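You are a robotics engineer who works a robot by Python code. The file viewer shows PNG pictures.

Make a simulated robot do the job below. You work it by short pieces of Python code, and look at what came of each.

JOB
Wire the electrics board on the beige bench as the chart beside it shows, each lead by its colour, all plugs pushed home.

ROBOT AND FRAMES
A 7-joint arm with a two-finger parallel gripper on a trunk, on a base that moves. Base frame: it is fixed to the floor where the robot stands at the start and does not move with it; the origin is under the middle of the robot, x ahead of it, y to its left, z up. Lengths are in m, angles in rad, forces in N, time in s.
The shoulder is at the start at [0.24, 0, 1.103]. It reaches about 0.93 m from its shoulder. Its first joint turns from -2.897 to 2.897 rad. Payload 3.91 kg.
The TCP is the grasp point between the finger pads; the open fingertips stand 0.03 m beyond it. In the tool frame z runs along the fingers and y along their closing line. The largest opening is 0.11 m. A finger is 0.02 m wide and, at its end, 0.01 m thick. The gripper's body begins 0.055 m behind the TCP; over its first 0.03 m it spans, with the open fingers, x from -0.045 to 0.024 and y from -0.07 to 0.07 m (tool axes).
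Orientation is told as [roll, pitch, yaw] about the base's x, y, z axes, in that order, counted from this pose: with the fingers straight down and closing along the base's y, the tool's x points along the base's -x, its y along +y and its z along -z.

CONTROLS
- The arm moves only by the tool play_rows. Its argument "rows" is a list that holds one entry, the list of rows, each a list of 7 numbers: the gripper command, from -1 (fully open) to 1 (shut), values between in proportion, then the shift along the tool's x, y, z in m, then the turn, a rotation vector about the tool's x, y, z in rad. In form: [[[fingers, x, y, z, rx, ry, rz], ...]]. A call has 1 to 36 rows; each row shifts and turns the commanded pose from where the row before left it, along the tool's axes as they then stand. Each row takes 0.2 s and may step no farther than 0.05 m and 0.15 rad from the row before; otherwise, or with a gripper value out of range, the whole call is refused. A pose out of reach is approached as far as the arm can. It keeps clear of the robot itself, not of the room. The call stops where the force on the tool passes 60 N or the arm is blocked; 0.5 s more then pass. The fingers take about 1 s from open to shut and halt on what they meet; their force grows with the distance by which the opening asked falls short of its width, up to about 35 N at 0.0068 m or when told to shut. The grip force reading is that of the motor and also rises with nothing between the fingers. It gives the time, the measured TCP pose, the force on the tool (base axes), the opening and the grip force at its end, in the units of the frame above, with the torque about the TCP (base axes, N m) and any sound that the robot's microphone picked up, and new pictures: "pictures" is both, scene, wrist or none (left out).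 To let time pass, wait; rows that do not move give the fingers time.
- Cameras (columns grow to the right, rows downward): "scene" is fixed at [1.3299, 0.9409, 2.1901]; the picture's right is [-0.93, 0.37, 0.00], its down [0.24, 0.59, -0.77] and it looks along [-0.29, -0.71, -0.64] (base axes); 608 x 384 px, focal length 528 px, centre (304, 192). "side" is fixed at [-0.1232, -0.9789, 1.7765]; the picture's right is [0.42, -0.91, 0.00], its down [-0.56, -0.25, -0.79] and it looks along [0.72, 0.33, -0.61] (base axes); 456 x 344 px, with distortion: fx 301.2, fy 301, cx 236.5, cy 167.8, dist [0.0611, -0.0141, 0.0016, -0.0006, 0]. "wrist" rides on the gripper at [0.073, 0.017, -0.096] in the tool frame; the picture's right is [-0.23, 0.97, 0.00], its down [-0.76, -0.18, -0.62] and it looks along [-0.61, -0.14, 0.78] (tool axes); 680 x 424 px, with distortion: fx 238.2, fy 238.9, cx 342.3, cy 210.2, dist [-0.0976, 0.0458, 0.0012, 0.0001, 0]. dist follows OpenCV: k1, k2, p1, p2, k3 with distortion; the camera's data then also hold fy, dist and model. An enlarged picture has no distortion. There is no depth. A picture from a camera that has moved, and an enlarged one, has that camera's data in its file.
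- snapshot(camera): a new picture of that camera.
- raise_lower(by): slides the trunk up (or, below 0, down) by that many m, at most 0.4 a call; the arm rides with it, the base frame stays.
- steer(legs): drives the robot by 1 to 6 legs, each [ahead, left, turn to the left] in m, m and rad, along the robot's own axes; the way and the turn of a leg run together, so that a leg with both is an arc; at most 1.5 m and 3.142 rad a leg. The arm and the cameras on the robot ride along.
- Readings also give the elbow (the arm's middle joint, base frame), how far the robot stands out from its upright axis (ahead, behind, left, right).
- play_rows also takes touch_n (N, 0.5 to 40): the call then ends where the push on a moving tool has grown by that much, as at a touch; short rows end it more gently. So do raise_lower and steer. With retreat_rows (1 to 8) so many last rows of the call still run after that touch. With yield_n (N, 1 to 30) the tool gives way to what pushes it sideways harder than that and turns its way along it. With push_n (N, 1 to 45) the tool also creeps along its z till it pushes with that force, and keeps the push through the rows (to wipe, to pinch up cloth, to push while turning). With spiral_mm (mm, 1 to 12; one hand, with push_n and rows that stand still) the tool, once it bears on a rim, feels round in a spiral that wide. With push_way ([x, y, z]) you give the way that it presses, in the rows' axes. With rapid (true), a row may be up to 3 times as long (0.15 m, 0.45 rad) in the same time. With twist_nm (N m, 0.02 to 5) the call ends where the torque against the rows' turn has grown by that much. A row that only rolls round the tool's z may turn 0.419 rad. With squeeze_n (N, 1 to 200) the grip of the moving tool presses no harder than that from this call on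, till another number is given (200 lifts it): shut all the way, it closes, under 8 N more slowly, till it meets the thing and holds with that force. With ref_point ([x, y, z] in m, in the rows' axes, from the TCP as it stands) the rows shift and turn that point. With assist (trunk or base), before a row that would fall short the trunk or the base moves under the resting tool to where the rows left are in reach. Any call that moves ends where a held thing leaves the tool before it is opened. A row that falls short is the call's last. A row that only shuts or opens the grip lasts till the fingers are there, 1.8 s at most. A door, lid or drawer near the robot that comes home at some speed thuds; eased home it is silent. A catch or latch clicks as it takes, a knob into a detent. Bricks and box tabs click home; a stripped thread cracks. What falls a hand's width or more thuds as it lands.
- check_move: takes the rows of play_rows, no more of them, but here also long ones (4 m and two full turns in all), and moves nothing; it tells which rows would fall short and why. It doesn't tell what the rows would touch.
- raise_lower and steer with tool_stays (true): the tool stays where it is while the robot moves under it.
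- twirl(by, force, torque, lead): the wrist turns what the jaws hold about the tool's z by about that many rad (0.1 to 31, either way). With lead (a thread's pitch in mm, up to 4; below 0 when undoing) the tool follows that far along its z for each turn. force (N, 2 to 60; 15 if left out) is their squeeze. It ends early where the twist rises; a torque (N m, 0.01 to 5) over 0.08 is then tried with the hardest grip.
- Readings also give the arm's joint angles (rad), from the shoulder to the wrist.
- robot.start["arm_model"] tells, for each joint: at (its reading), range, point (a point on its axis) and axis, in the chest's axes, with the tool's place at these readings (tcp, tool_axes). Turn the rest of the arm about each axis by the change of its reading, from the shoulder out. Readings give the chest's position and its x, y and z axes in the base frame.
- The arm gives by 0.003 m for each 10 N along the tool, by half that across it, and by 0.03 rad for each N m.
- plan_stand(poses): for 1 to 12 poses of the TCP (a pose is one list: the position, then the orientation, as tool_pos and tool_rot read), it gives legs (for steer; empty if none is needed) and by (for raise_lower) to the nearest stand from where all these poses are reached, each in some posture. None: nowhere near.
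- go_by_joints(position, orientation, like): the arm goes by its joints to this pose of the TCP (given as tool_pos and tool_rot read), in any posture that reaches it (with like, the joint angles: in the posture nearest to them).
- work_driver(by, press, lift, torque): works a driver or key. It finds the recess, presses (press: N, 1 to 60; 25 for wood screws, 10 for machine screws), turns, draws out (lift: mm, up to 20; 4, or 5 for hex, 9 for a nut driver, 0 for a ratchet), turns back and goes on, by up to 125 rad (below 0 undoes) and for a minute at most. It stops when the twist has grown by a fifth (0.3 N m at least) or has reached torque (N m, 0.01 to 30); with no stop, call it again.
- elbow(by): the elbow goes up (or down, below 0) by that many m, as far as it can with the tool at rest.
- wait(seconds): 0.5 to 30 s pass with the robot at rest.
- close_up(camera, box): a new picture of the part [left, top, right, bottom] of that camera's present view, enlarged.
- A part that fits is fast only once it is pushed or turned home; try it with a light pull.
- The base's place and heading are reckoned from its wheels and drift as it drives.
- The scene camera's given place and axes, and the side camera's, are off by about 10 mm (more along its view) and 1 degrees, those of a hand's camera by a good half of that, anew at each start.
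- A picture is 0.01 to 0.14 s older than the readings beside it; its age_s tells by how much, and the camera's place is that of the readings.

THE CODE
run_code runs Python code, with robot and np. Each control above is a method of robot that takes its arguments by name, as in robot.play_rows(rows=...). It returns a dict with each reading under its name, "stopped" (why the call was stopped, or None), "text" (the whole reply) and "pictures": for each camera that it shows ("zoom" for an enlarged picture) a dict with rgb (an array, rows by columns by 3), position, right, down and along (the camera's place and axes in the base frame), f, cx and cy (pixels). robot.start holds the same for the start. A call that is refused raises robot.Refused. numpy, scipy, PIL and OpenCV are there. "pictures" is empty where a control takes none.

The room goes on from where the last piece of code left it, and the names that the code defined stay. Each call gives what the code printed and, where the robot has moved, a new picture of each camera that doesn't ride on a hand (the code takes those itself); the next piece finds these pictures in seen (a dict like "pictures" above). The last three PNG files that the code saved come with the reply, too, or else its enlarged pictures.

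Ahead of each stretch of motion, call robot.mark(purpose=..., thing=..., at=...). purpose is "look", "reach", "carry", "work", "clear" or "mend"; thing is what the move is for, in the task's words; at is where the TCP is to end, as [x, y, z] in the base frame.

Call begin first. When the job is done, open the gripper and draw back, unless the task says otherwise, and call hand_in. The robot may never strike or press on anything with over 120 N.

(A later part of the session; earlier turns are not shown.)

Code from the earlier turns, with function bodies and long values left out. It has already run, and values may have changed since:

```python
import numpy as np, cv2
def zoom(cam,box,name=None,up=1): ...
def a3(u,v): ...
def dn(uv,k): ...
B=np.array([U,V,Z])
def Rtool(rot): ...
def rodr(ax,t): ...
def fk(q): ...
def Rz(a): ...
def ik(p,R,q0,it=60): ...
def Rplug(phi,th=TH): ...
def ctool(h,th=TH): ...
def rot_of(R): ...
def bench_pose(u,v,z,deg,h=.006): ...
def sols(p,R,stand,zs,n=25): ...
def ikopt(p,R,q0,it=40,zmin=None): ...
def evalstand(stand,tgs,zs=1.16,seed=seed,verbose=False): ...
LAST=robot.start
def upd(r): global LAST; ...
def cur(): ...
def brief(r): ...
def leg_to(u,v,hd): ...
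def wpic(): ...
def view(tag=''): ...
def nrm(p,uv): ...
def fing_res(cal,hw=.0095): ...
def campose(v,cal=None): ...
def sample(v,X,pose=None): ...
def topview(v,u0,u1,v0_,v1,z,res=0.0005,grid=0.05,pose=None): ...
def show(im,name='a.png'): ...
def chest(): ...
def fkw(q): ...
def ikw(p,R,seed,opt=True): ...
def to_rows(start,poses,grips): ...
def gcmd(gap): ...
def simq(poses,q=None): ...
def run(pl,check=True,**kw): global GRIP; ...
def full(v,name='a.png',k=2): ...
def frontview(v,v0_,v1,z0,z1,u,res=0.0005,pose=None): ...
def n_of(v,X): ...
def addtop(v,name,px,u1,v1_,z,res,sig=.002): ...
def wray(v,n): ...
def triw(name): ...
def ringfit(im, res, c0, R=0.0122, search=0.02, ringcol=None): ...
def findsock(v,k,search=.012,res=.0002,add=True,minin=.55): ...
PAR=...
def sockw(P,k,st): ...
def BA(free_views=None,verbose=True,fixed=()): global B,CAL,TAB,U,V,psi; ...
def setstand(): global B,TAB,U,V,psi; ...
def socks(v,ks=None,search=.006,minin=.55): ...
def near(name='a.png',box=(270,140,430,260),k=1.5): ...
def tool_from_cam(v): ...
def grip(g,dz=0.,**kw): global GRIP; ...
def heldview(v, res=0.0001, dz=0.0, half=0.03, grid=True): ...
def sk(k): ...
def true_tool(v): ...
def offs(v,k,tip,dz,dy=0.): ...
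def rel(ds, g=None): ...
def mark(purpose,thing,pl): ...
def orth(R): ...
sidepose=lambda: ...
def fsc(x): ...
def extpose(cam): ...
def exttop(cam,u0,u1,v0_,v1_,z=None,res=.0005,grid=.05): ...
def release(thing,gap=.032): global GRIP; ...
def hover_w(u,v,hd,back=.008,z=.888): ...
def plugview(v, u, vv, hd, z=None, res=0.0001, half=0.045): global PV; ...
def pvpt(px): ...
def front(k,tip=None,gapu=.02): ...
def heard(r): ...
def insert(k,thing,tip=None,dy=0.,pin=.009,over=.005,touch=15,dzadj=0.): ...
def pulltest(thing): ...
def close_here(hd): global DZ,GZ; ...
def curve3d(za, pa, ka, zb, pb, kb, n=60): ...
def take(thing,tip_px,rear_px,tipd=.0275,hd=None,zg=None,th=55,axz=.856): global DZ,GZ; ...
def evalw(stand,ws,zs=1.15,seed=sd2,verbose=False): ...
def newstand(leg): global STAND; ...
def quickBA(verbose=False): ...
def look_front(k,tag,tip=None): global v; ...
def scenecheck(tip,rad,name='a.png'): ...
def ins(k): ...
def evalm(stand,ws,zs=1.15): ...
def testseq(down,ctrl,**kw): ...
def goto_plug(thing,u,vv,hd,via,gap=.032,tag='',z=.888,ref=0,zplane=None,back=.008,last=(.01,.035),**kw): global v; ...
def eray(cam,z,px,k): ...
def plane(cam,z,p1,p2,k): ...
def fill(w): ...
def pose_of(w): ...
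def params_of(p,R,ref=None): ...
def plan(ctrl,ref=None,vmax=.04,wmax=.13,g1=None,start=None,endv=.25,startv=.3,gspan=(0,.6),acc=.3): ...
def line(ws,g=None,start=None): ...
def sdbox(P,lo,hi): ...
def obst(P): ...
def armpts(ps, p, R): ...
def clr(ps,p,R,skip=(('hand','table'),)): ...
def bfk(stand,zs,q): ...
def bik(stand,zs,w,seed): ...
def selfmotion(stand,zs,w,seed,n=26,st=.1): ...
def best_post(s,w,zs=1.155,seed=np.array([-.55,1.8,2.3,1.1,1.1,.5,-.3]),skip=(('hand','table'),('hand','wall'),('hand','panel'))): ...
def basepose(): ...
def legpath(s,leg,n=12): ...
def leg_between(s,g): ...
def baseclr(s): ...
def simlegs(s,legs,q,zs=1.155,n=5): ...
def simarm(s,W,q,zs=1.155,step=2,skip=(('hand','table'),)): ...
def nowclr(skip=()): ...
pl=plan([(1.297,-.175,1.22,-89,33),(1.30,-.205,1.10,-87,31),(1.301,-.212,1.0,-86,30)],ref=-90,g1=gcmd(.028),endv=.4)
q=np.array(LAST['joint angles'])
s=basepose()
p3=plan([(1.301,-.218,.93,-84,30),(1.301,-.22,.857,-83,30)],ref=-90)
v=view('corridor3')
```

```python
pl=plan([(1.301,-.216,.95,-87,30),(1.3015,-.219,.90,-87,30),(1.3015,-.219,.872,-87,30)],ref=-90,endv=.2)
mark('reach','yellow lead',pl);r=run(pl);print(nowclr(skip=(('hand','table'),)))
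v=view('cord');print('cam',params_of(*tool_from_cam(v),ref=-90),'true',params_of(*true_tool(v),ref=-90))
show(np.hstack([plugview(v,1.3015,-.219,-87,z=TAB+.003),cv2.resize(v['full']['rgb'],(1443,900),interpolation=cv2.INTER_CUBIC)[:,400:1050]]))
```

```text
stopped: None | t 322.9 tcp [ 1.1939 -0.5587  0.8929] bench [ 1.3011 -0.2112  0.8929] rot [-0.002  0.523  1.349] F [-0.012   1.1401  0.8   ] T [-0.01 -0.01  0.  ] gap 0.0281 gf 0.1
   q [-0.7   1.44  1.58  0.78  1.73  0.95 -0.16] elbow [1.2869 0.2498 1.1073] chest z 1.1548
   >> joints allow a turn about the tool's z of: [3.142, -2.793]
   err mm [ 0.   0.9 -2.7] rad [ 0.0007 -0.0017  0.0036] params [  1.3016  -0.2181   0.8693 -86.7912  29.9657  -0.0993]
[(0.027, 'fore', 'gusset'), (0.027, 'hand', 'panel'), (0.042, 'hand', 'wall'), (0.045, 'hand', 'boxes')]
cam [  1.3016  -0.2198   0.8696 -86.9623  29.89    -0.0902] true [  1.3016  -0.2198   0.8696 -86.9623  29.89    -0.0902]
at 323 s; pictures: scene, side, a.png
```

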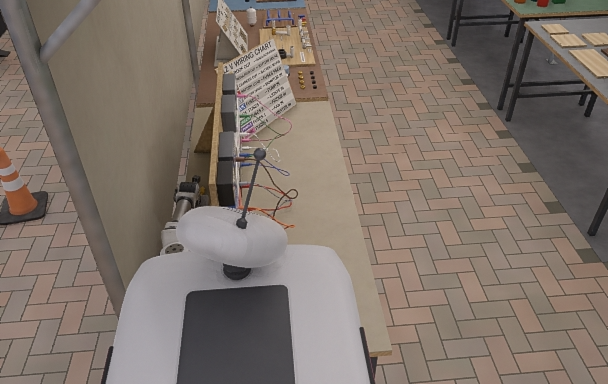

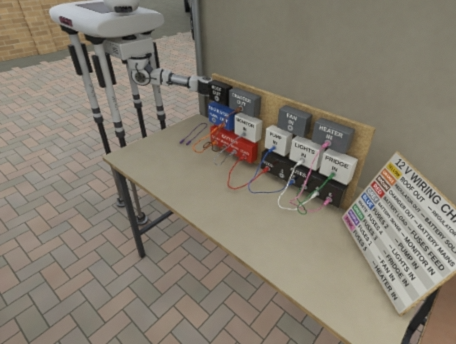

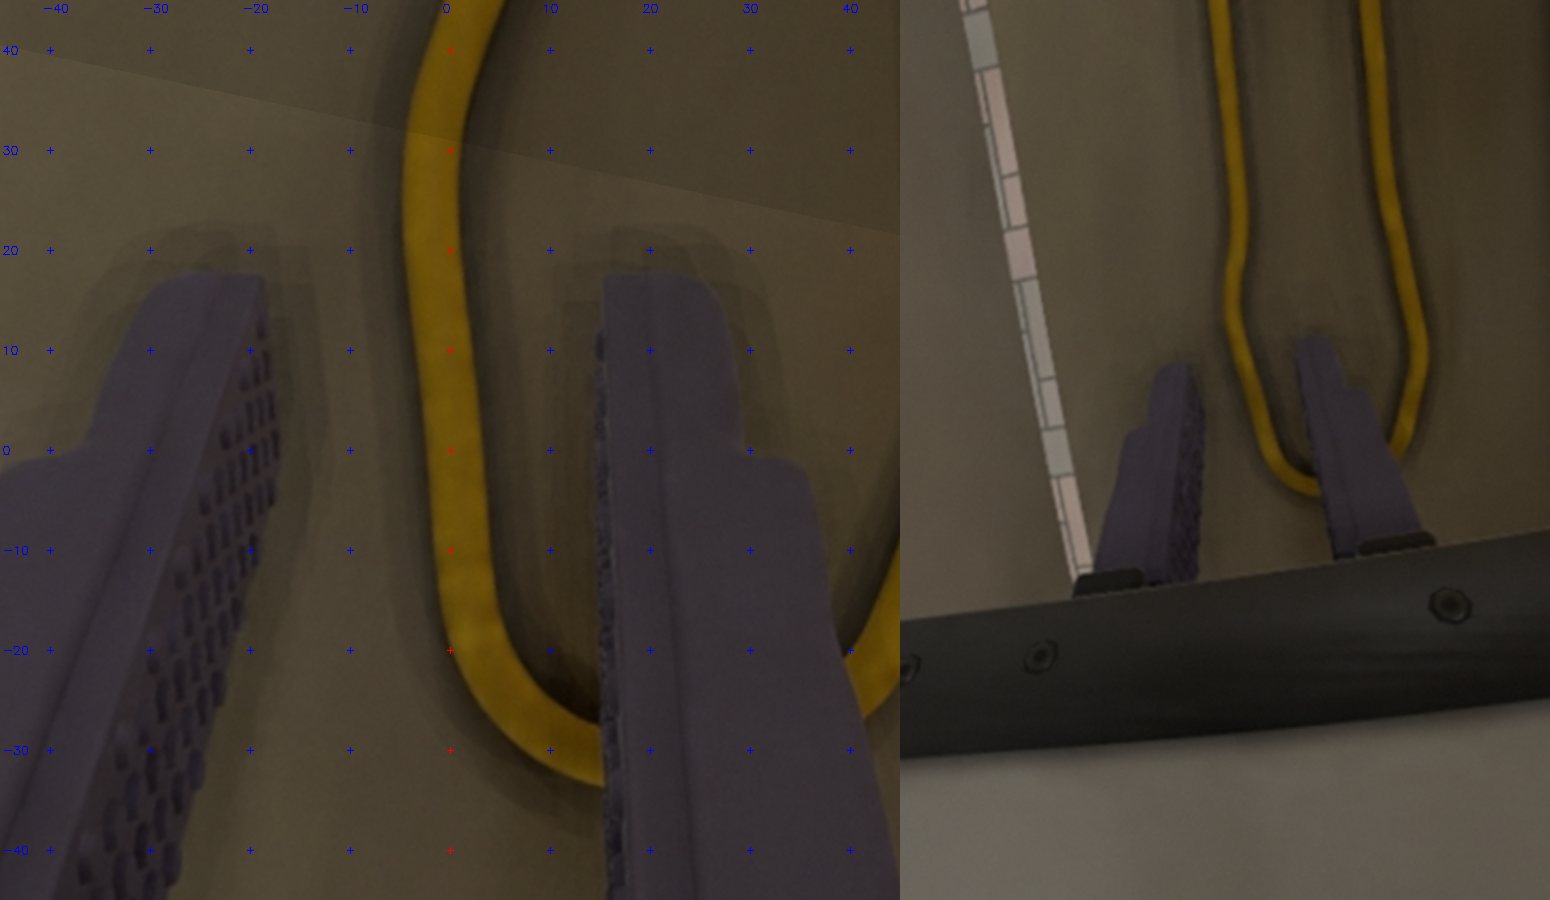

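```python
pl=rel([(0,0,-.004),(0,0,-.004),(0,0,-.0025),(0,0,-.0015),(0,0,-.001),(0,0,-.0007)])
mark('reach','yellow lead',pl);r=run(pl,touch_n=3)
print(params_of(*cur(),ref=-90),params_of(*tool_from_cam(dict(full=wpic())),ref=-90))
```

```text
stopped: None | t 324.3 tcp [ 1.1921 -0.5596  0.8821] bench [ 1.2996 -0.2125  0.8821] rot [-0.002  0.523  1.349] F [-0.1793 -0.4668 -0.6   ] T [ 0.    0.   -0.03] gap 0.0281 gf 0.0
   q [-0.69  1.43  1.59  0.76  1.74  0.94 -0.16] elbow [1.2845 0.2495 1.1048] chest z 1.1547
   >> joints allow a turn about the tool's z of: [3.142, -2.793]
   err mm [-1.5 -1.4  2.9] rad [0. 0. 0.] params 
[  1.3001  -0.2195   0.8585 -86.7912  29.9657  -0.0993] [  1.3005  -0.2196   0.8578 -86.9149  29.904   -0.0452]
at 324 s; pictures: scene, side
```

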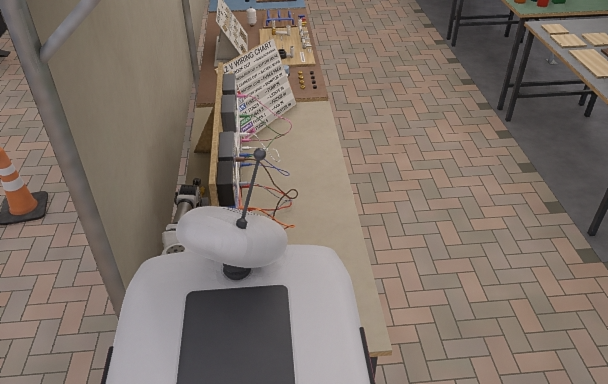

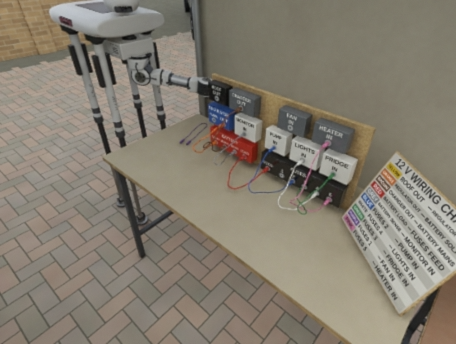

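```python
pl=rel([(0.0003,0,-.0009),(0.0003,0,-.0007),(0,0,-.0004)])
mark('reach','yellow lead',pl);r=run(pl,touch_n=3)
print(params_of(*cur(),ref=-90))
r=upd(robot.play_rows(rows=[[[1.,0,0,0,0,0,0]]]));GRIP=1.;brief(r)
show(cv2.resize(wpic()['rgb'],(1360,848),interpolation=cv2.INTER_CUBIC))
```

```text
stopped: stopped in row 3: the force on the tool changed by as much as was asked; the commanded pose now lies on the row's line, as far along as the tool got | t 325.6 tcp [ 1.1943 -0.5595  0.8805] bench [ 1.3017 -0.2118  0.8805] rot [-0.002  0.523  1.349] F [-0.6723  0.5367  0.3   ] T [0.03 0.   0.01] gap 0.0281 gf 0.0
   q [-0.69  1.43  1.59  0.76  1.74  0.94 -0.16] elbow [1.2845 0.2495 1.1048] chest z 1.1547
   >> joints allow a turn about the tool's z of: [3.142, -2.793]
   >> stopped in row 3: the force on the tool changed by as much as was asked; the commanded pose now lies on the row's line, as far along as the tool got
   err mm [1.5 0.7 0.4] rad [0. 0. 0.] params 
[  1.3022  -0.2188   0.8569 -86.7912  29.9657  -0.0993]
stopped: None | t 326.4 tcp [ 1.1941 -0.5595  0.8805] bench [ 1.3015 -0.2119  0.8805] rot [-0.002  0.523  1.349] F [-0.0273  0.0962 -0.4   ] T [0.01 0.03 0.  ] gap 0.0039 gf 34.9
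   q [-0.69  1.43  1.59  0.76  1.74  0.94 -0.16] elbow [1.2845 0.2495 1.1048] chest z 1.1548
   >> mean force: [0.26, -0.21, 0.36]
   >> joints allow a turn about the tool's z of: [3.142, -2.793]
at 326 s; pictures: scene, side, a.png
```

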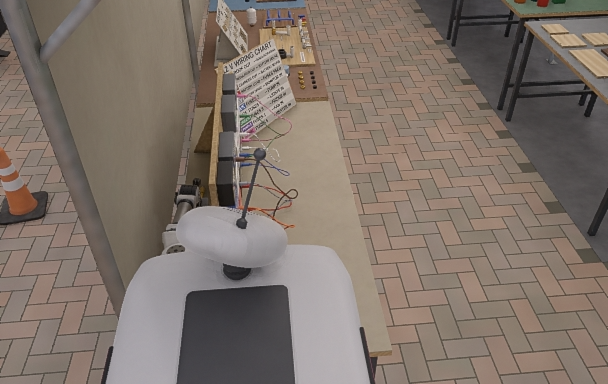

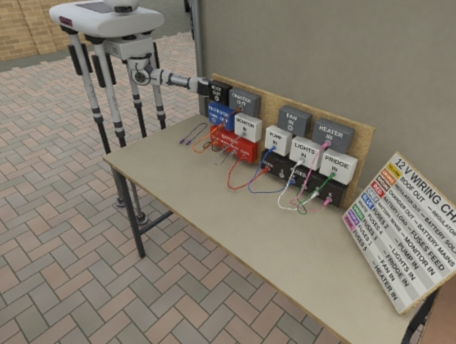

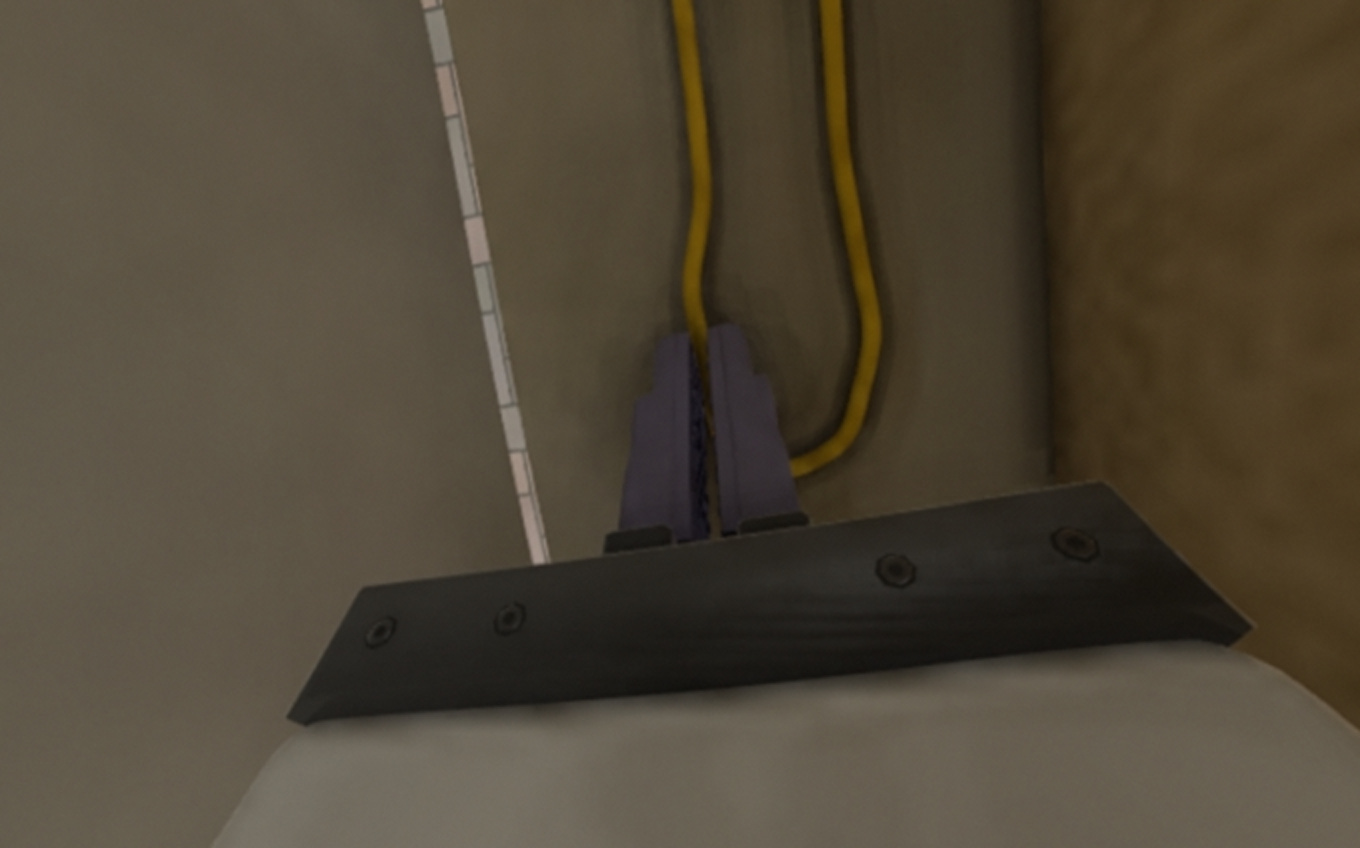

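```python
pl=plan([(1.3015,-.219,.90,-87,30),(1.30,-.217,1.0,-88,30),(1.298,-.205,1.13,-89,33)],ref=-90,vmax=.035,startv=.2)
mark('carry','yellow lead',pl);r=run(pl);print(nowclr())
v=view('ylift')
show(cv2.resize(v['full']['rgb'],(1360,848),interpolation=cv2.INTER_CUBIC))
za=zoom('scene',[140,110,260,250],'b.png',1.5)
```

```text
stopped: None | t 328.8 tcp [ 1.1962 -0.5437  1.1539] bench [ 1.2992 -0.1961  1.1539] rot [0.004 0.573 1.315] F [0.4678 0.5487 0.1   ] T [ 0.01 -0.02 -0.04] gap 0.0038 gf 34.7
   q [-0.74  1.78  1.43  0.82  1.57  1.25 -0.12] elbow [1.2957 0.264  1.2334] chest z 1.1547
   >> joints allow a turn about the tool's z of: [2.967, -2.793]
   err mm [1.4 0.7 0.7] rad [0.0029 0.0034 0.0014] params [  1.2993  -0.2042   1.1307 -88.9207  32.8307   0.1926]
[(0.028, 'hand', 'panel'), (0.042, 'hand', 'wall'), (0.046, 'hand', 'boxes'), (0.08, 'upper', 'pole')]
at 333 s; pictures: scene, side, a.png, b.png
```

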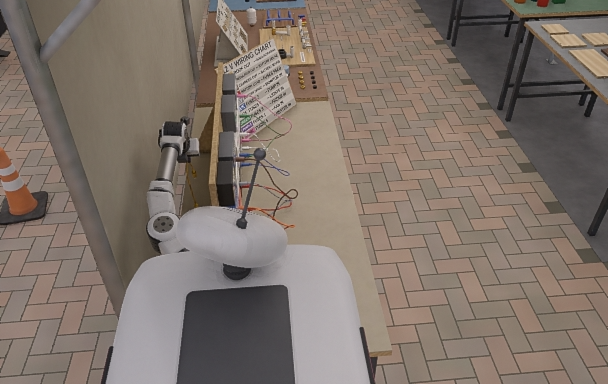

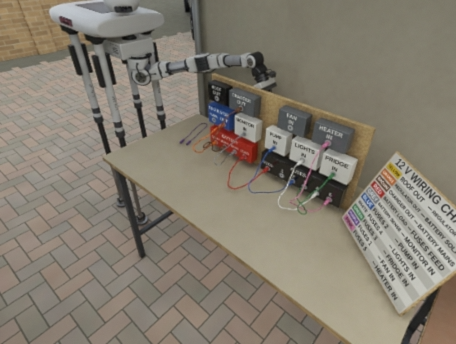

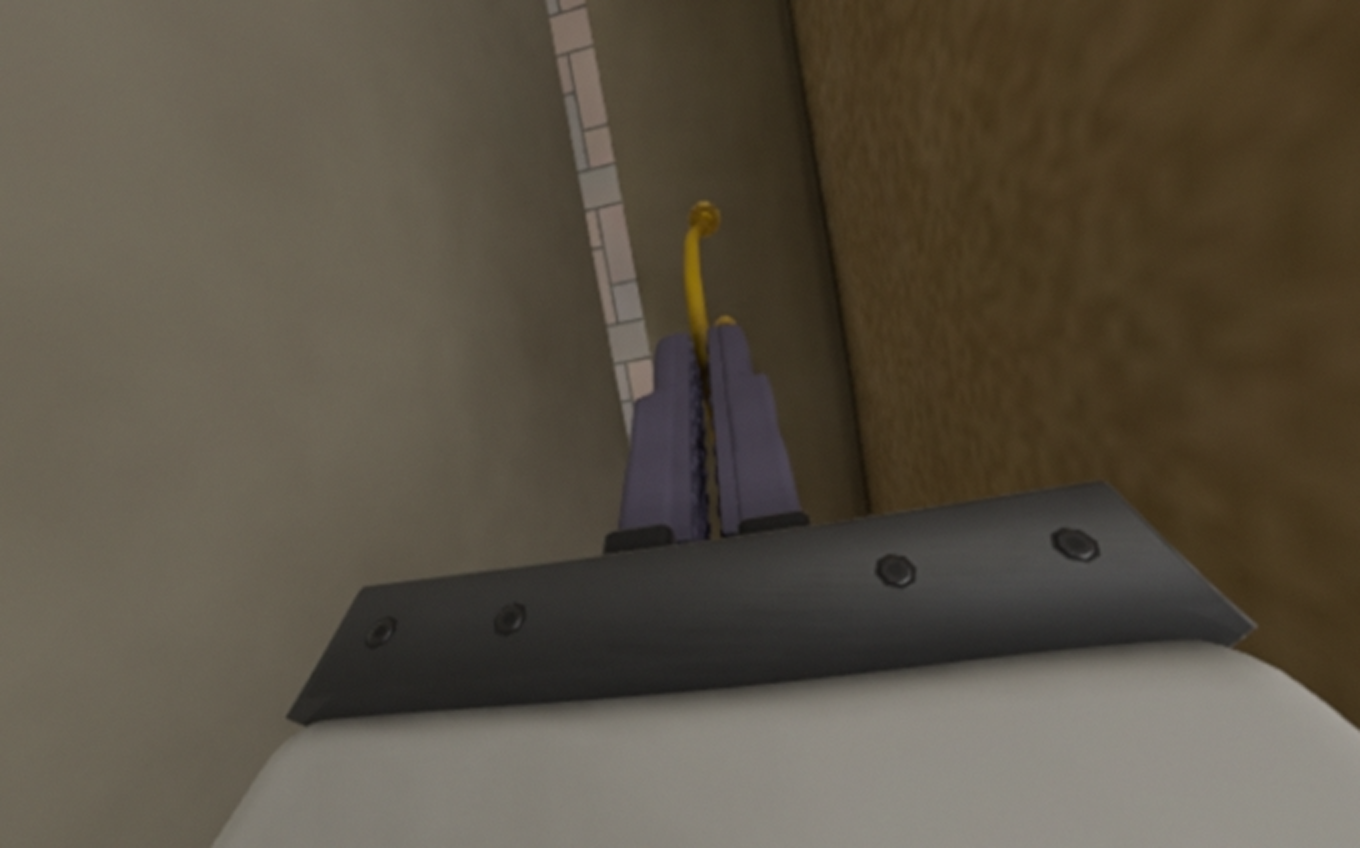

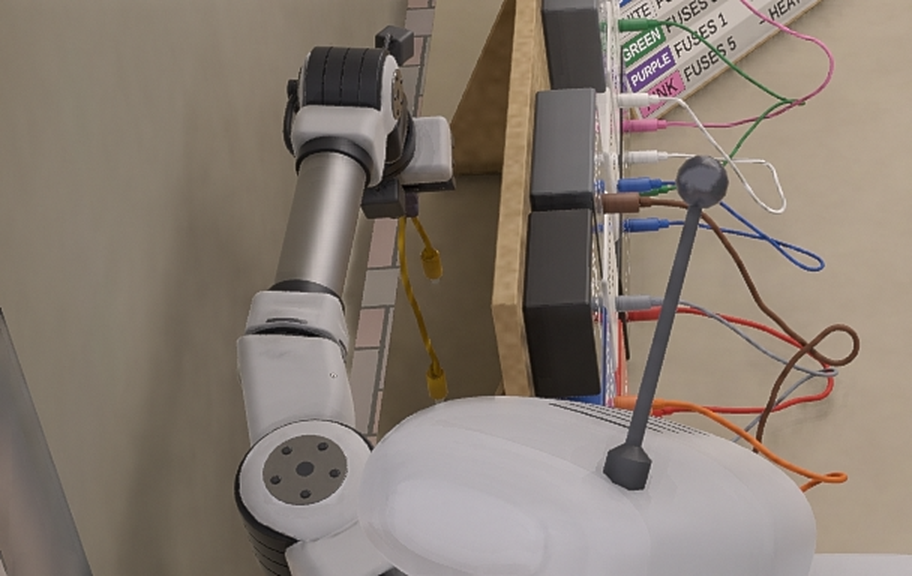

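```python
q=np.array(LAST['joint angles']);s=basepose()
pl=plan([(1.296,-.185,1.20,-90,33),(1.29,-.135,1.31,-90,34)],ref=-90,vmax=.035)
q1=simarm(s,pl['W'],q,step=3)
for st_ in [(.64,.81,-60)]:
    g=(st_[0],st_[1],np.radians(st_[2]));s2=simlegs(s,[leg_between(s,g)],q1,n=6)
    a=bfk(s2,1.155,q1);st=(B.T@a[1],B.T@a[2])
    p2=plan([(1.26,.22,1.28,-55,33),(1.12,.29,1.2,-35,33),(1.0,.17,1.16,-5,33),(.985,.15,1.13,0,33)],start=st,ref=-60)
    q2=simarm(s2,p2['W'],q1,step=3)
    p3=plan([(.97,.15,1.07,0,33),(.88,.15,.95,0,32),(.81,.15,.88,0,30),(.80,.15,.858,0,30)],start=p2['poses'][-1],ref=0)
    q3=simarm(s2,p3['W'],q2,step=3)
    p4=plan([(.82,.14,.92,0,35),(.92,.11,.92,0,55),(.96,.10,.858,0,55)],start=p3['poses'][-1],ref=0)
    q4=simarm(s2,p4['W'],q3,step=3)
    p5=plan([(.96,.10,.95,0,55),(1.02,.04,1.04,0,55),(1.10,.027,1.038,0,55)],start=p4['poses'][-1],ref=0)
    q5=simarm(s2,p5['W'],q4,step=3)
    print(evalm(g,[(1.10,.027,1.038,0),(1.10,.002,1.163,0),(.97,.15,.858,-60),(.97,.15,.858,-30),(.97,.15,.858,30),(.97,.15,.858,60),(.97,.15,.858,90),(1.07,.19,.858,-160),(1.055,.228,.858,-160)]))
```

```text
[  1.299  -0.2     1.144 -89.113  32.87 ] [-0.76  1.8   1.42  0.84  1.56  1.27 -0.13] e 0.0 elb [1.3  0.27 1.24] [(0.028, 'hand', 'panel'), (0.041, 'elbow', 'wall')]
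[  1.295  -0.172   1.224 -89.804  33.298] [-0.79  1.91  1.36  0.86  1.51  1.37 -0.12] e 0.0 elb [1.3  0.28 1.28] [(0.042, 'elbow', 'wall'), (0.047, 'hand', 'panel')]
[  1.291  -0.14    1.299 -89.997  33.9  ] [-0.82  2.02  1.3   0.83  1.46  1.47 -0.11] e 0.0 elb [1.29 0.3  1.32] [(0.047, 'elbow', 'wall'), (0.058, 'elbow', 'pole')]
[  1.29   -0.135   1.31  -90.     34.   ] [-0.82  2.03  1.29  0.83  1.45  1.48 -0.11] e 0.0001 elb [1.29 0.3  1.32] [(0.048, 'elbow', 'wall'), (0.057, 'elbow', 'pole')]
[  1.01   0.8  -84.92] base 0.37 tool [ 1.3  -0.08  1.33] elb [1.26 0.34 1.32] [(0.048, 'hand', 'wall')]
[  0.94   0.82 -79.94] base 0.384 tool [ 1.3  -0.04  1.33] elb [1.23 0.38 1.32] [(0.048, 'hand', 'wall')]
[  0.86   0.83 -74.95] base 0.392 tool [ 1.3  -0.    1.33] elb [1.19 0.41 1.32] [(0.053, 'hand', 'wall')]
[  0.79   0.83 -69.97] base 0.393 tool [1.29 0.04 1.33] elb [1.15 0.45 1.32] [(0.062, 'hand', 'wall')]
[  0.71   0.82 -64.98] base 0.387 tool [1.28 0.08 1.33] elb [1.11 0.47 1.32] [(0.075, 'hand', 'wall')]
[  0.64   0.81 -60.  ] base 0.379 tool [1.27 0.12 1.33] elb [1.06 0.5  1.32] [(0.091, 'hand', 'wall')]
[  1.274   0.132   1.305 -59.214  33.845] [-0.9   2.02  1.28  0.94  1.45  1.48 -0.16] e 0.0 elb [1.07 0.52 1.32] [(0.095, 'hand', 'wall'), (0.133, 'hand', 'panel')]
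[  1.226   0.217   1.265 -50.308  33.162] [-1.25  2.01  1.2   1.5   1.44  1.44 -0.55] e 0.0 elb [1.08 0.64 1.32] [(0.148, 'hand', 'panel'), (0.15, 'hand', 'pole')]
[  1.129   0.243   1.212 -33.287  33.   ] [-1.36  2.09  1.21  1.92  1.48  1.45 -1.16] e 0.0 elb [1.06 0.66 1.35] [(0.159, 'hand', 'boxes'), (0.161, 'hand', 'panel')]
[  1.034   0.197   1.169 -12.828  33.   ] [-1.02  2.16  1.36  1.96  1.51  1.66 -1.8 ] e 0.0 elb [1.05 0.56 1.36] [(0.148, 'cam', 'boxes'), (0.166, 'cam', 'panel')]
[ 0.985  0.15   1.13   0.    33.   ] [-0.71  2.15  1.56  1.83  1.49  1.75 -2.12] e 0.0 elb [1.03 0.47 1.35] [(0.139, 'cam', 'boxes'), (0.176, 'cam', 'panel')]
[ 0.981  0.15   1.115  0.    32.989] [-0.7   2.14  1.58  1.85  1.5   1.74 -2.15] e 0.0 elb [1.03 0.47 1.35] [(0.14, 'cam', 'boxes'), (0.177, 'cam', 'panel')]
[ 0.936  0.15   1.029  0.    32.55 ] [-0.58  2.04  1.71  1.95  1.58  1.69 -2.36] e 0.0 elb [1.03 0.43 1.31] [(0.178, 'cam', 'boxes'), (0.218, 'cam', 'panel')]
[ 0.868  0.15   0.943  0.    31.411] [-0.4   1.91  1.84  1.99  1.65  1.66 -2.59] e 0.0 elb [1.01 0.37 1.27] [(0.183, 'wrist', 'table'), (0.235, 'elbow', 'boxes')]
[ 0.807  0.15   0.87   0.    30.079] [-0.23  1.78  1.95  1.94  1.72  1.63 -2.74] e 0.0 elb [0.98 0.32 1.22] [(0.112, 'wrist', 'table'), (0.235, 'elbow', 'boxes')]
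[ 0.8    0.15   0.858  0.    30.   ] [-0.21  1.76  1.96  1.93  1.73  1.62 -2.76] e 0.0 elb [0.98 0.32 1.21] [(0.1, 'wrist', 'table'), (0.234, 'elbow', 'boxes')]
[ 0.807  0.147  0.873  0.    31.685] [-0.21  1.78  1.95  1.93  1.72  1.65 -2.74] e 0.0 elb [0.97 0.32 1.22] [(0.113, 'wrist', 'table'), (0.235, 'elbow', 'boxes')]
[ 0.9    0.117  0.901  0.    48.928] [-0.19  1.86  2.09  1.82  1.83  1.75 -2.64] e 0.0 elb [0.97 0.32 1.24] [(0.112, 'wrist', 'table'), (0.231, 'elbow', 'boxes')]
[ 0.96   0.1    0.858  0.    55.   ] [-0.18  1.79  2.23  1.7   1.96  1.7  -2.6 ] e 0.0 elb [0.97 0.31 1.21] [(0.057, 'wrist', 'table'), (0.2, 'cam', 'boxes')]
[ 0.961  0.099  0.874  0.    55.   ] [-0.19  1.82  2.21  1.72  1.94  1.71 -2.58] e 0.0 elb [0.97 0.32 1.22] [(0.073, 'wrist', 'table'), (0.199, 'cam', 'boxes')]
[ 0.989  0.076  0.966  0.    55.   ] [-0.26  1.97  2.12  1.69  1.87  1.71 -2.41] e 0.0 elb [0.98 0.34 1.28] [(0.165, 'wrist', 'table'), (0.17, 'cam', 'boxes')]
[ 1.063  0.037  1.032  0.    55.   ] [-0.31  2.03  2.1   1.49  1.87  1.63 -2.15] e 0.0 elb [0.98 0.36 1.3 ] [(0.096, 'cam', 'boxes'), (0.146, 'cam', 'panel')]
[ 1.1    0.027  1.038  0.    55.   ] [-0.33  2.02  2.11  1.4   1.89  1.58 -2.06] e 0.0 elb [0.99 0.36 1.29] [(0.059, 'cam', 'boxes'), (0.109, 'cam', 'panel')]
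[ 0.28  0.2  -0.01  0.35  0.17  0.06 -0.02  0.68  0.68]
at 333 s; pictures: none, as the robot has not moved
```

```python
for st_ in [(.50,.76,-50),(.44,.72,-45)]:
    g=(st_[0],st_[1],np.radians(st_[2]));s2=simlegs(s,[leg_between(s,g)],q1,n=6)
    a=bfk(s2,1.155,q1);st=(B.T@a[1],B.T@a[2])
    p2=plan([(1.18,.25,1.27,-42,33),(1.07,.22,1.19,-28,33),(1.02,.13,1.13,-20,33)],start=st,ref=-60)
    q2=simarm(s2,p2['W'],q1,step=5)
    p3=plan([(1.0,.135,1.07,-20,33),(.92,.165,.95,-20,32),(.86,.187,.88,-20,30),(.85,.19,.858,-20,30)],start=p2['poses'][-1],ref=0)
    q3=simarm(s2,p3['W'],q2,step=5)
    print(evalm(g,[(1.10,.027,1.038,0),(1.10,.002,1.163,0),(.99,.15,.858,-30),(.99,.15,.858,30),(.99,.15,.858,60),(.99,.15,.858,75),(.99,.15,.858,90),(1.055,.228,.858,-160),(1.055,.228,.858,-150)]))
```

```text
[  0.99   0.81 -83.26] base 0.374 tool [ 1.3  -0.07  1.33] elb [1.25 0.35 1.32] [(0.047, 'hand', 'wall')]
[  0.89   0.82 -76.61] base 0.387 tool [ 1.3  -0.02  1.33] elb [1.2  0.4  1.32] [(0.05, 'hand', 'wall')]
[  0.79   0.82 -69.95] base 0.389 tool [1.29 0.04 1.33] elb [1.15 0.44 1.32] [(0.061, 'hand', 'wall')]
[  0.69   0.81 -63.3 ] base 0.379 tool [1.28 0.09 1.33] elb [1.09 0.48 1.32] [(0.078, 'hand', 'wall')]
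[  0.59   0.79 -56.65] base 0.37 tool [1.27 0.14 1.33] elb [1.03 0.5  1.32] [(0.102, 'hand', 'wall')]
[  0.5    0.76 -50.  ] base 0.376 tool [1.24 0.19 1.33] elb [0.97 0.52 1.32] [(0.132, 'hand', 'wall')]
[  1.236   0.197   1.302 -48.593  33.833] [-0.9   2.03  1.28  0.97  1.45  1.47 -0.2 ] e 0.0 elb [0.97 0.55 1.32] [(0.146, 'hand', 'wall'), (0.157, 'hand', 'pole')]
[  1.089   0.201   1.197 -29.983  33.042] [-1.11  2.06  1.34  1.75  1.55  1.41 -1.09] e 0.0 elb [0.97 0.62 1.33] [(0.136, 'hand', 'boxes'), (0.15, 'cam', 'panel')]
[  1.02   0.13   1.13 -20.    33.  ] [-0.83  2.08  1.53  1.78  1.64  1.46 -1.52] e 0.0 elb [0.97 0.53 1.33] [(0.105, 'cam', 'boxes'), (0.145, 'cam', 'panel')]
[  1.014   0.132   1.113 -20.     32.987] [-0.83  2.07  1.55  1.82  1.66  1.44 -1.56] e 0.0 elb [0.97 0.53 1.33] [(0.108, 'cam', 'boxes'), (0.147, 'cam', 'panel')]
[  0.919   0.165   0.955 -20.     31.626] [-0.74  1.93  1.78  2.15  1.9   1.4  -2.01] e 0.0 elb [0.99 0.5  1.28] [(0.195, 'wrist', 'table'), (0.202, 'cam', 'boxes')]
[  0.85    0.19    0.858 -20.     30.   ] [-0.59  1.78  1.98  2.25  2.09  1.45 -2.28] e 0.0 elb [0.99 0.45 1.22] [(0.1, 'wrist', 'table'), (0.272, 'cam', 'boxes')]
[ 0.37  0.29  0.19  0.25  0.13  0.05 -0.01  0.46  0.61]
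[  0.98   0.81 -82.42] base 0.375 tool [ 1.3  -0.07  1.33] elb [1.25 0.36 1.32] [(0.046, 'hand', 'wall')]
[  0.87   0.82 -74.94] base 0.385 tool [ 1.3  -0.01  1.33] elb [1.19 0.41 1.32] [(0.05, 'hand', 'wall')]
[  0.76   0.82 -67.45] base 0.382 tool [1.29 0.05 1.33] elb [1.13 0.45 1.32] [(0.063, 'hand', 'wall')]
[  0.65   0.8  -59.97] base 0.366 tool [1.28 0.11 1.33] elb [1.07 0.48 1.32] [(0.084, 'hand', 'wall')]
[  0.54   0.77 -52.48] base 0.363 tool [1.26 0.17 1.33] elb [1.   0.51 1.32] [(0.114, 'hand', 'wall')]
[  0.44   0.72 -45.  ] base 0.379 tool [1.23 0.22 1.33] elb [0.93 0.53 1.32] [(0.149, 'hand', 'pole')]
[  1.222   0.221   1.301 -44.266  33.8  ] [-0.89  2.02  1.28  0.96  1.45  1.47 -0.19] e 0.0 elb [0.93 0.55 1.32] [(0.156, 'hand', 'pole'), (0.164, 'hand', 'wall')]
[  1.085   0.199   1.194 -29.265  33.036] [-1.08  2.03  1.35  1.71  1.56  1.39 -1.  ] e 0.0 elb [0.92 0.61 1.32] [(0.137, 'hand', 'boxes'), (0.149, 'cam', 'panel')]
[  1.02   0.13   1.13 -20.    33.  ] [-0.84  2.05  1.52  1.77  1.66  1.42 -1.42] e 0.0 elb [0.93 0.53 1.32] [(0.105, 'cam', 'boxes'), (0.145, 'cam', 'panel')]
[  1.014   0.132   1.113 -20.     32.987] [-0.84  2.04  1.53  1.81  1.68  1.41 -1.46] e 0.0 elb [0.93 0.53 1.32] [(0.108, 'cam', 'boxes'), (0.147, 'cam', 'panel')]
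[  0.919   0.165   0.955 -20.     31.626] [-0.79  1.91  1.77  2.16  1.94  1.37 -1.9 ] e 0.0 elb [0.95 0.52 1.27] [(0.195, 'wrist', 'table'), (0.202, 'cam', 'boxes')]
[  0.85    0.19    0.858 -20.     30.   ] [-0.67  1.76  1.97  2.28  2.15  1.42 -2.17] e 0.0 elb [0.96 0.48 1.21] [(0.1, 'wrist', 'table'), (0.272, 'cam', 'boxes')]
[ 0.41  0.32  0.13  0.26  0.16  0.07 -0.    0.33  0.49]
at 333 s; pictures: none, as the robot has not moved
```

```python
pl=plan([(1.296,-.185,1.20,-90,33),(1.29,-.135,1.31,-90,34)],ref=-90,vmax=.035)
mark('carry','yellow lead',pl);r=run(pl);print(nowclr())
za=zoom('side',[200,20,320,130],'a.png',1.5);zb=zoom('scene',[130,70,260,230],'b.png',1.5)
q=np.array(LAST['joint angles']);s=basepose();lg=leg_between(s,(.50,.77,np.radians(-50)));s2=simlegs(s,[lg],q,n=6)
```

```text
stopped: None | t 336.2 tcp [ 1.205  -0.4765  1.3306] bench [ 1.2893 -0.1291  1.3306] rot [-0.005  0.592  1.292] F [-0.247   0.1377 -0.5   ] T [ 0.01 -0.03 -0.02] gap 0.0039 gf 34.8
   q [-0.8   2.01  1.26  0.82  1.5   1.5  -0.11] elbow [1.289  0.2991 1.3163] chest z 1.1543
   >> joints allow a turn about the tool's z of: [2.967, -2.793]
   err mm [-0.7 -2.7 -2.4] rad [ 0.0014 -0.0041  0.0008] params [  1.2895  -0.1376   1.3076 -89.9544  33.9194  -0.2377]
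[(0.049, 'elbow', 'wall'), (0.061, 'elbow', 'pole'), (0.12, 'hand', 'panel'), (0.121, 'hand', 'boxes')]
[  0.99   0.81 -83.26] base 0.376 tool [ 1.3  -0.07  1.33] elb [1.25 0.35 1.32] [(0.048, 'hand', 'wall')]
[  0.89   0.83 -76.61] base 0.391 tool [ 1.3  -0.02  1.33] elb [1.2  0.4  1.32] [(0.051, 'hand', 'wall')]
[  0.79   0.83 -69.95] base 0.394 tool [1.29 0.04 1.33] elb [1.15 0.44 1.32] [(0.061, 'hand', 'wall')]
[  0.69   0.82 -63.3 ] base 0.386 tool [1.28 0.09 1.33] elb [1.1  0.48 1.32] [(0.077, 'hand', 'wall')]
[  0.59   0.8  -56.65] base 0.378 tool [1.27 0.15 1.33] elb [1.04 0.51 1.32] [(0.101, 'hand', 'wall')]
[  0.5    0.77 -50.  ] base 0.385 tool [1.24 0.2  1.33] elb [0.97 0.53 1.32] [(0.131, 'hand', 'wall')]
at 337 s; pictures: scene, side, a.png, b.png
```

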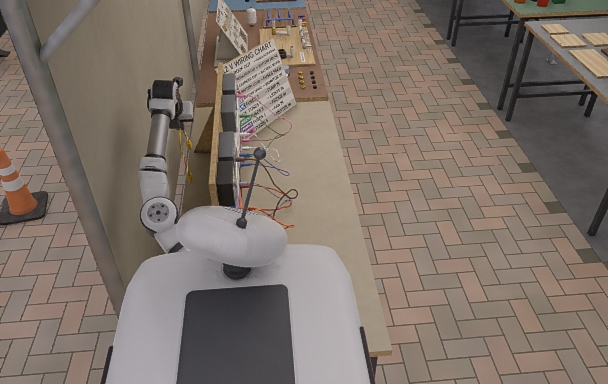

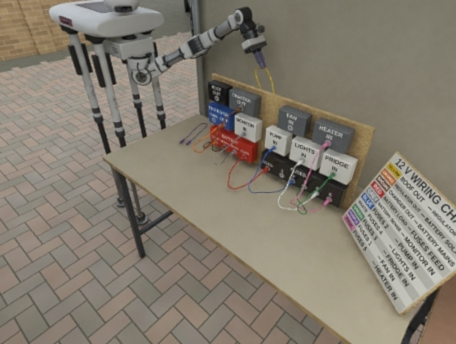

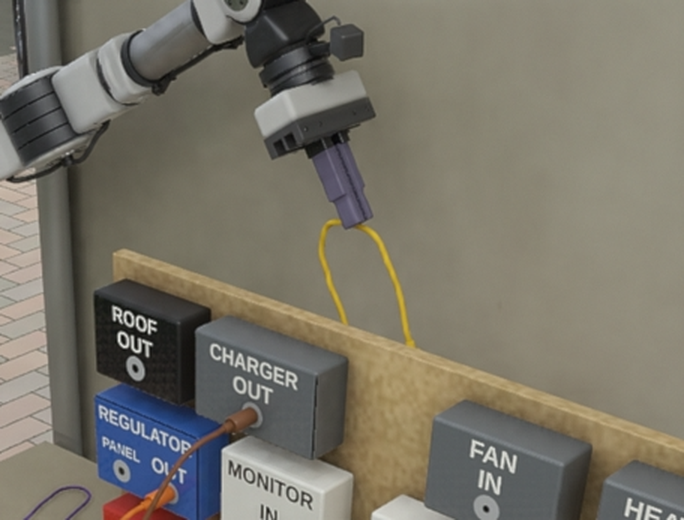

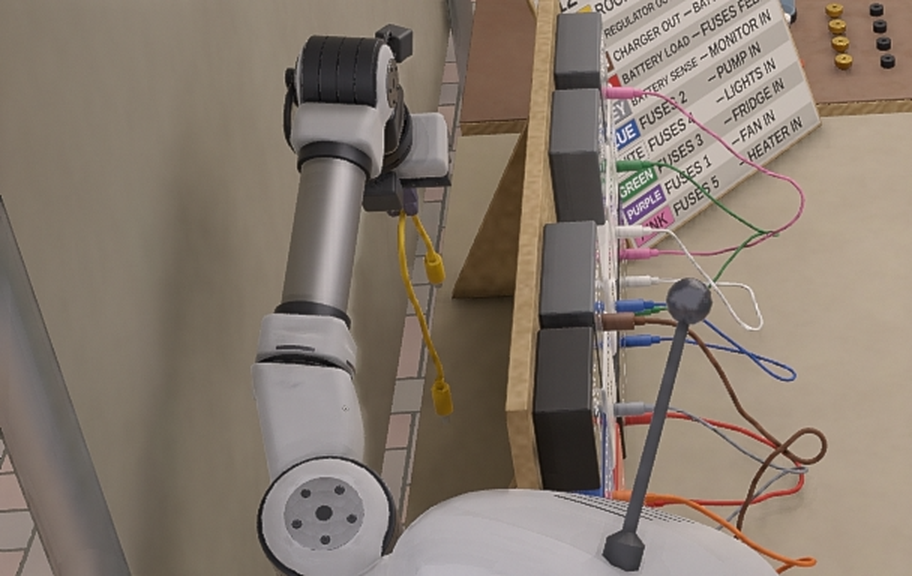

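```python
a=bfk(s2,1.1545,q)
robot.mark(purpose='carry',thing='yellow lead',at=[round(float(x),3) for x in B.T@a[1]])
r=newstand(lg);print(basepose(),nowclr())
v=view('yout')
show(cv2.resize(v['full']['rgb'],(1360,848),interpolation=cv2.INTER_CUBIC),'a.png')
show(topview(v,1.0,1.45,-.1,.47,TAB+.004,res=.0007),'b.png')
za=zoom('side',[140,20,280,160],'c.png',1.5)
```

```text
stopped: None | t 342.4 tcp [ 1.2595 -0.1465  1.3321] bench [1.2516 0.2033 1.3321] rot [-0.005  0.592  1.986] F [-0.1104 -0.3432 -0.8   ] T [ 0.02 -0.02  0.  ] gap 0.004 gf 35.2
   q [-0.8   2.01  1.26  0.82  1.5   1.5  -0.11] elbow [0.9791 0.5334 1.3184] chest z 1.1558
stand 7 [0.508  0.7784] -0.8701979521826599
[ 0.508   0.7784 -0.8702] [(0.123, 'hand', 'wall'), (0.14, 'hand', 'pole'), (0.166, 'hand', 'panel'), (0.182, 'hand', 'boxes')]
at 344 s; pictures: scene, side, a.png, b.png, c.png
```

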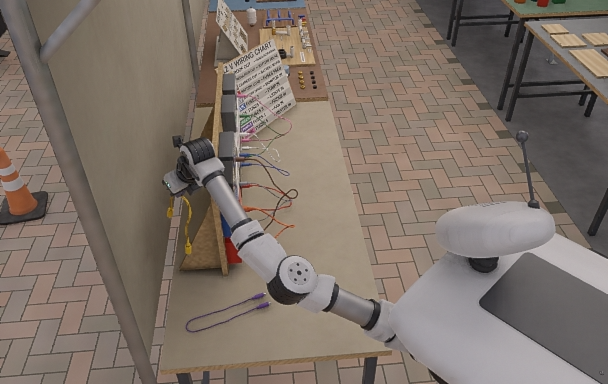

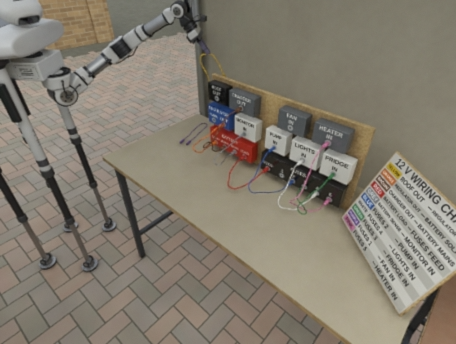

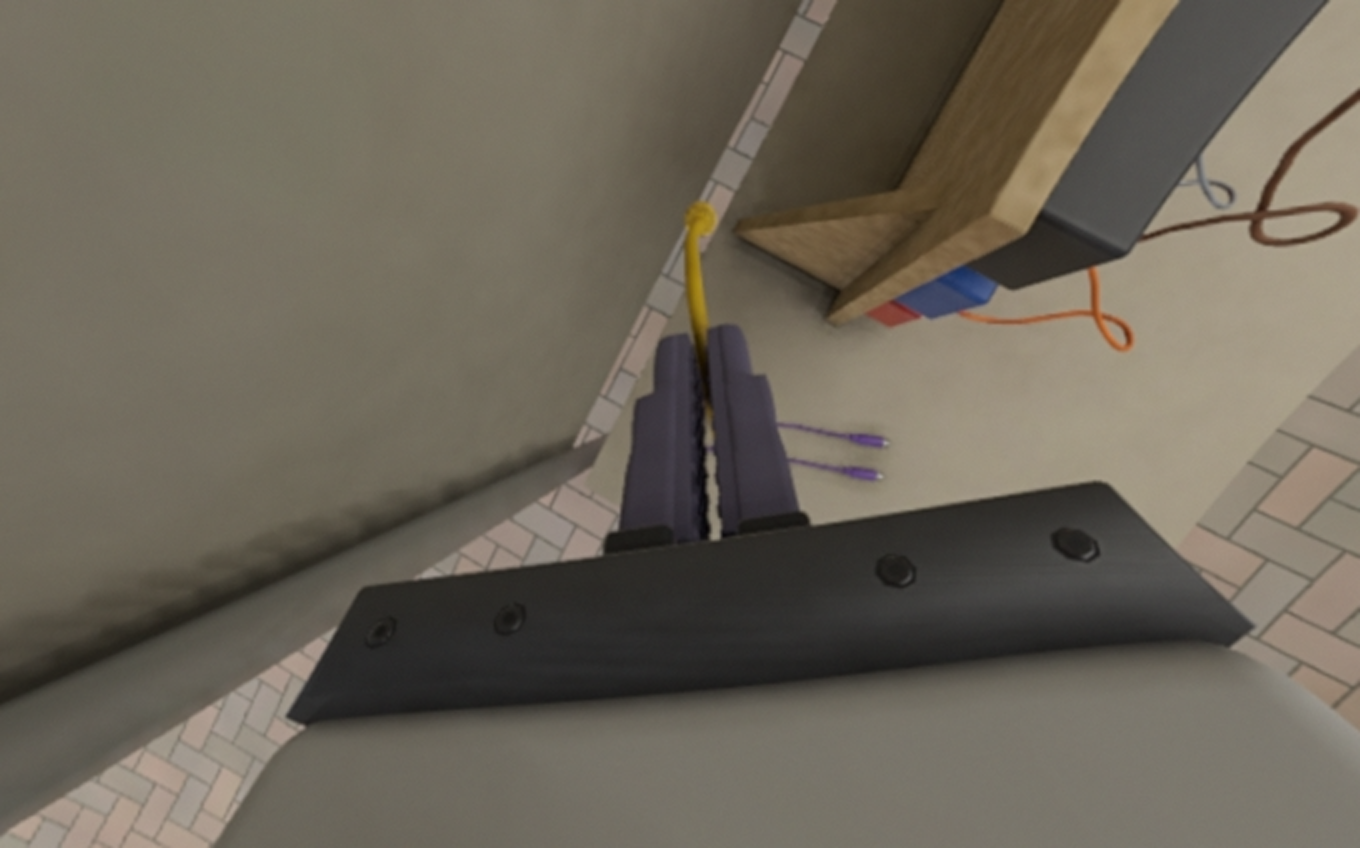

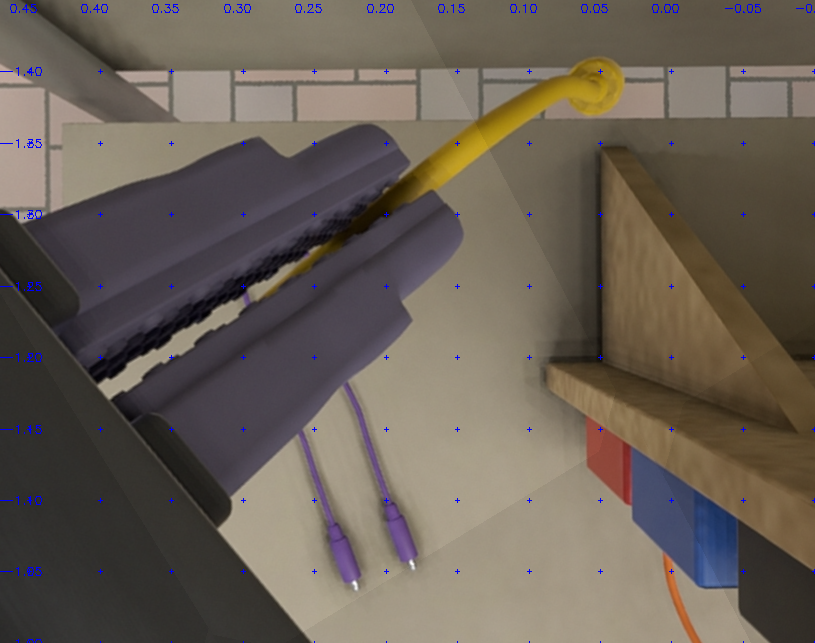

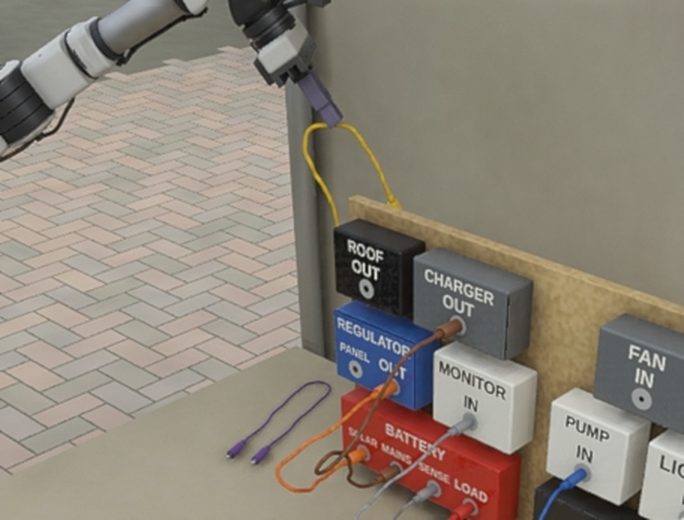

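```python
pl=plan([(1.22,.235,1.29,-42,34),(1.08,.24,1.23,-25,33),(.97,.16,1.17,-20,33),(.94,.08,1.13,-20,33)],ref=-50,vmax=.032,acc=.15,startv=.2,endv=.2)
simarm(basepose(),pl['W'],np.array(LAST['joint angles']),step=4)
mark('carry','yellow lead',pl);r=run(pl)
v=view('prelay');socks(v,search=.012)
show(cv2.resize(v['full']['rgb'],(1360,848),interpolation=cv2.INTER_CUBIC),'a.png')
za=zoom('side',[140,50,280,180],'b.png',1.5);zb=zoom('scene',[200,170,340,330],'c.png',1.5)
```

```text
[  1.251   0.202   1.306 -48.945  33.927] [-0.82  2.01  1.26  0.87  1.5   1.5  -0.16] e 0.0 elb [0.98 0.55 1.32] [(0.13, 'hand', 'wall'), (0.142, 'hand', 'pole')]
[  1.183   0.229   1.274 -38.273  33.716] [-1.05  2.02  1.24  1.37  1.52  1.48 -0.63] e 0.0 elb [0.98 0.62 1.32] [(0.163, 'hand', 'panel'), (0.171, 'hand', 'boxes')]
[  1.072   0.213   1.222 -26.662  33.192] [-1.06  2.08  1.27  1.75  1.55  1.52 -1.18] e 0.0 elb [0.97 0.62 1.34] [(0.161, 'hand', 'boxes'), (0.182, 'cam', 'panel')]
[  0.98    0.15    1.169 -20.936  33.011] [-0.81  2.12  1.42  1.82  1.58  1.56 -1.56] e 0.0 elb [0.96 0.54 1.35] [(0.161, 'cam', 'boxes'), (0.198, 'cam', 'panel')]
[  0.943   0.087   1.134 -20.007  33.   ] [-0.57  2.09  1.56  1.71  1.63  1.56 -1.67] e 0.0 elb [0.95 0.47 1.33] [(0.169, 'cam', 'boxes'), (0.219, 'cam', 'panel')]
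[  0.94   0.08   1.13 -20.    33.  ] [-0.55  2.08  1.57  1.69  1.64  1.56 -1.67] e 0.0001 elb [0.95 0.46 1.33] [(0.171, 'cam', 'boxes'), (0.221, 'cam', 'panel')]
stopped: None | t 348.2 tcp [ 0.9195 -0.1739  1.1519] bench [0.932  0.084  1.1519] rot [-0.003  0.574  2.513] F [ 0.0557  0.5356 -0.5   ] T [ 0.02  0.04 -0.01] gap 0.004 gf 35.0
   q [-0.56  1.95  1.46  1.72  1.75  1.69 -1.66] elbow [0.97   0.4537 1.2958] chest z 1.1565
   >> joints allow a turn about the tool's z of: [4.538, -1.396]
   err mm [-0.3  1.2 -1.3] rad [ 0.003   0.001  -0.0011] params [  0.9397   0.0813   1.1287 -20.0628  32.8879  -0.1443]
SOLAR d mm [6.9 3.8] r 0.0126 q 0.76 | MAINS d mm [8.1 4.9] r 0.0125 q 0.74 |
at 354 s; pictures: scene, side, a.png, b.png, c.png
```

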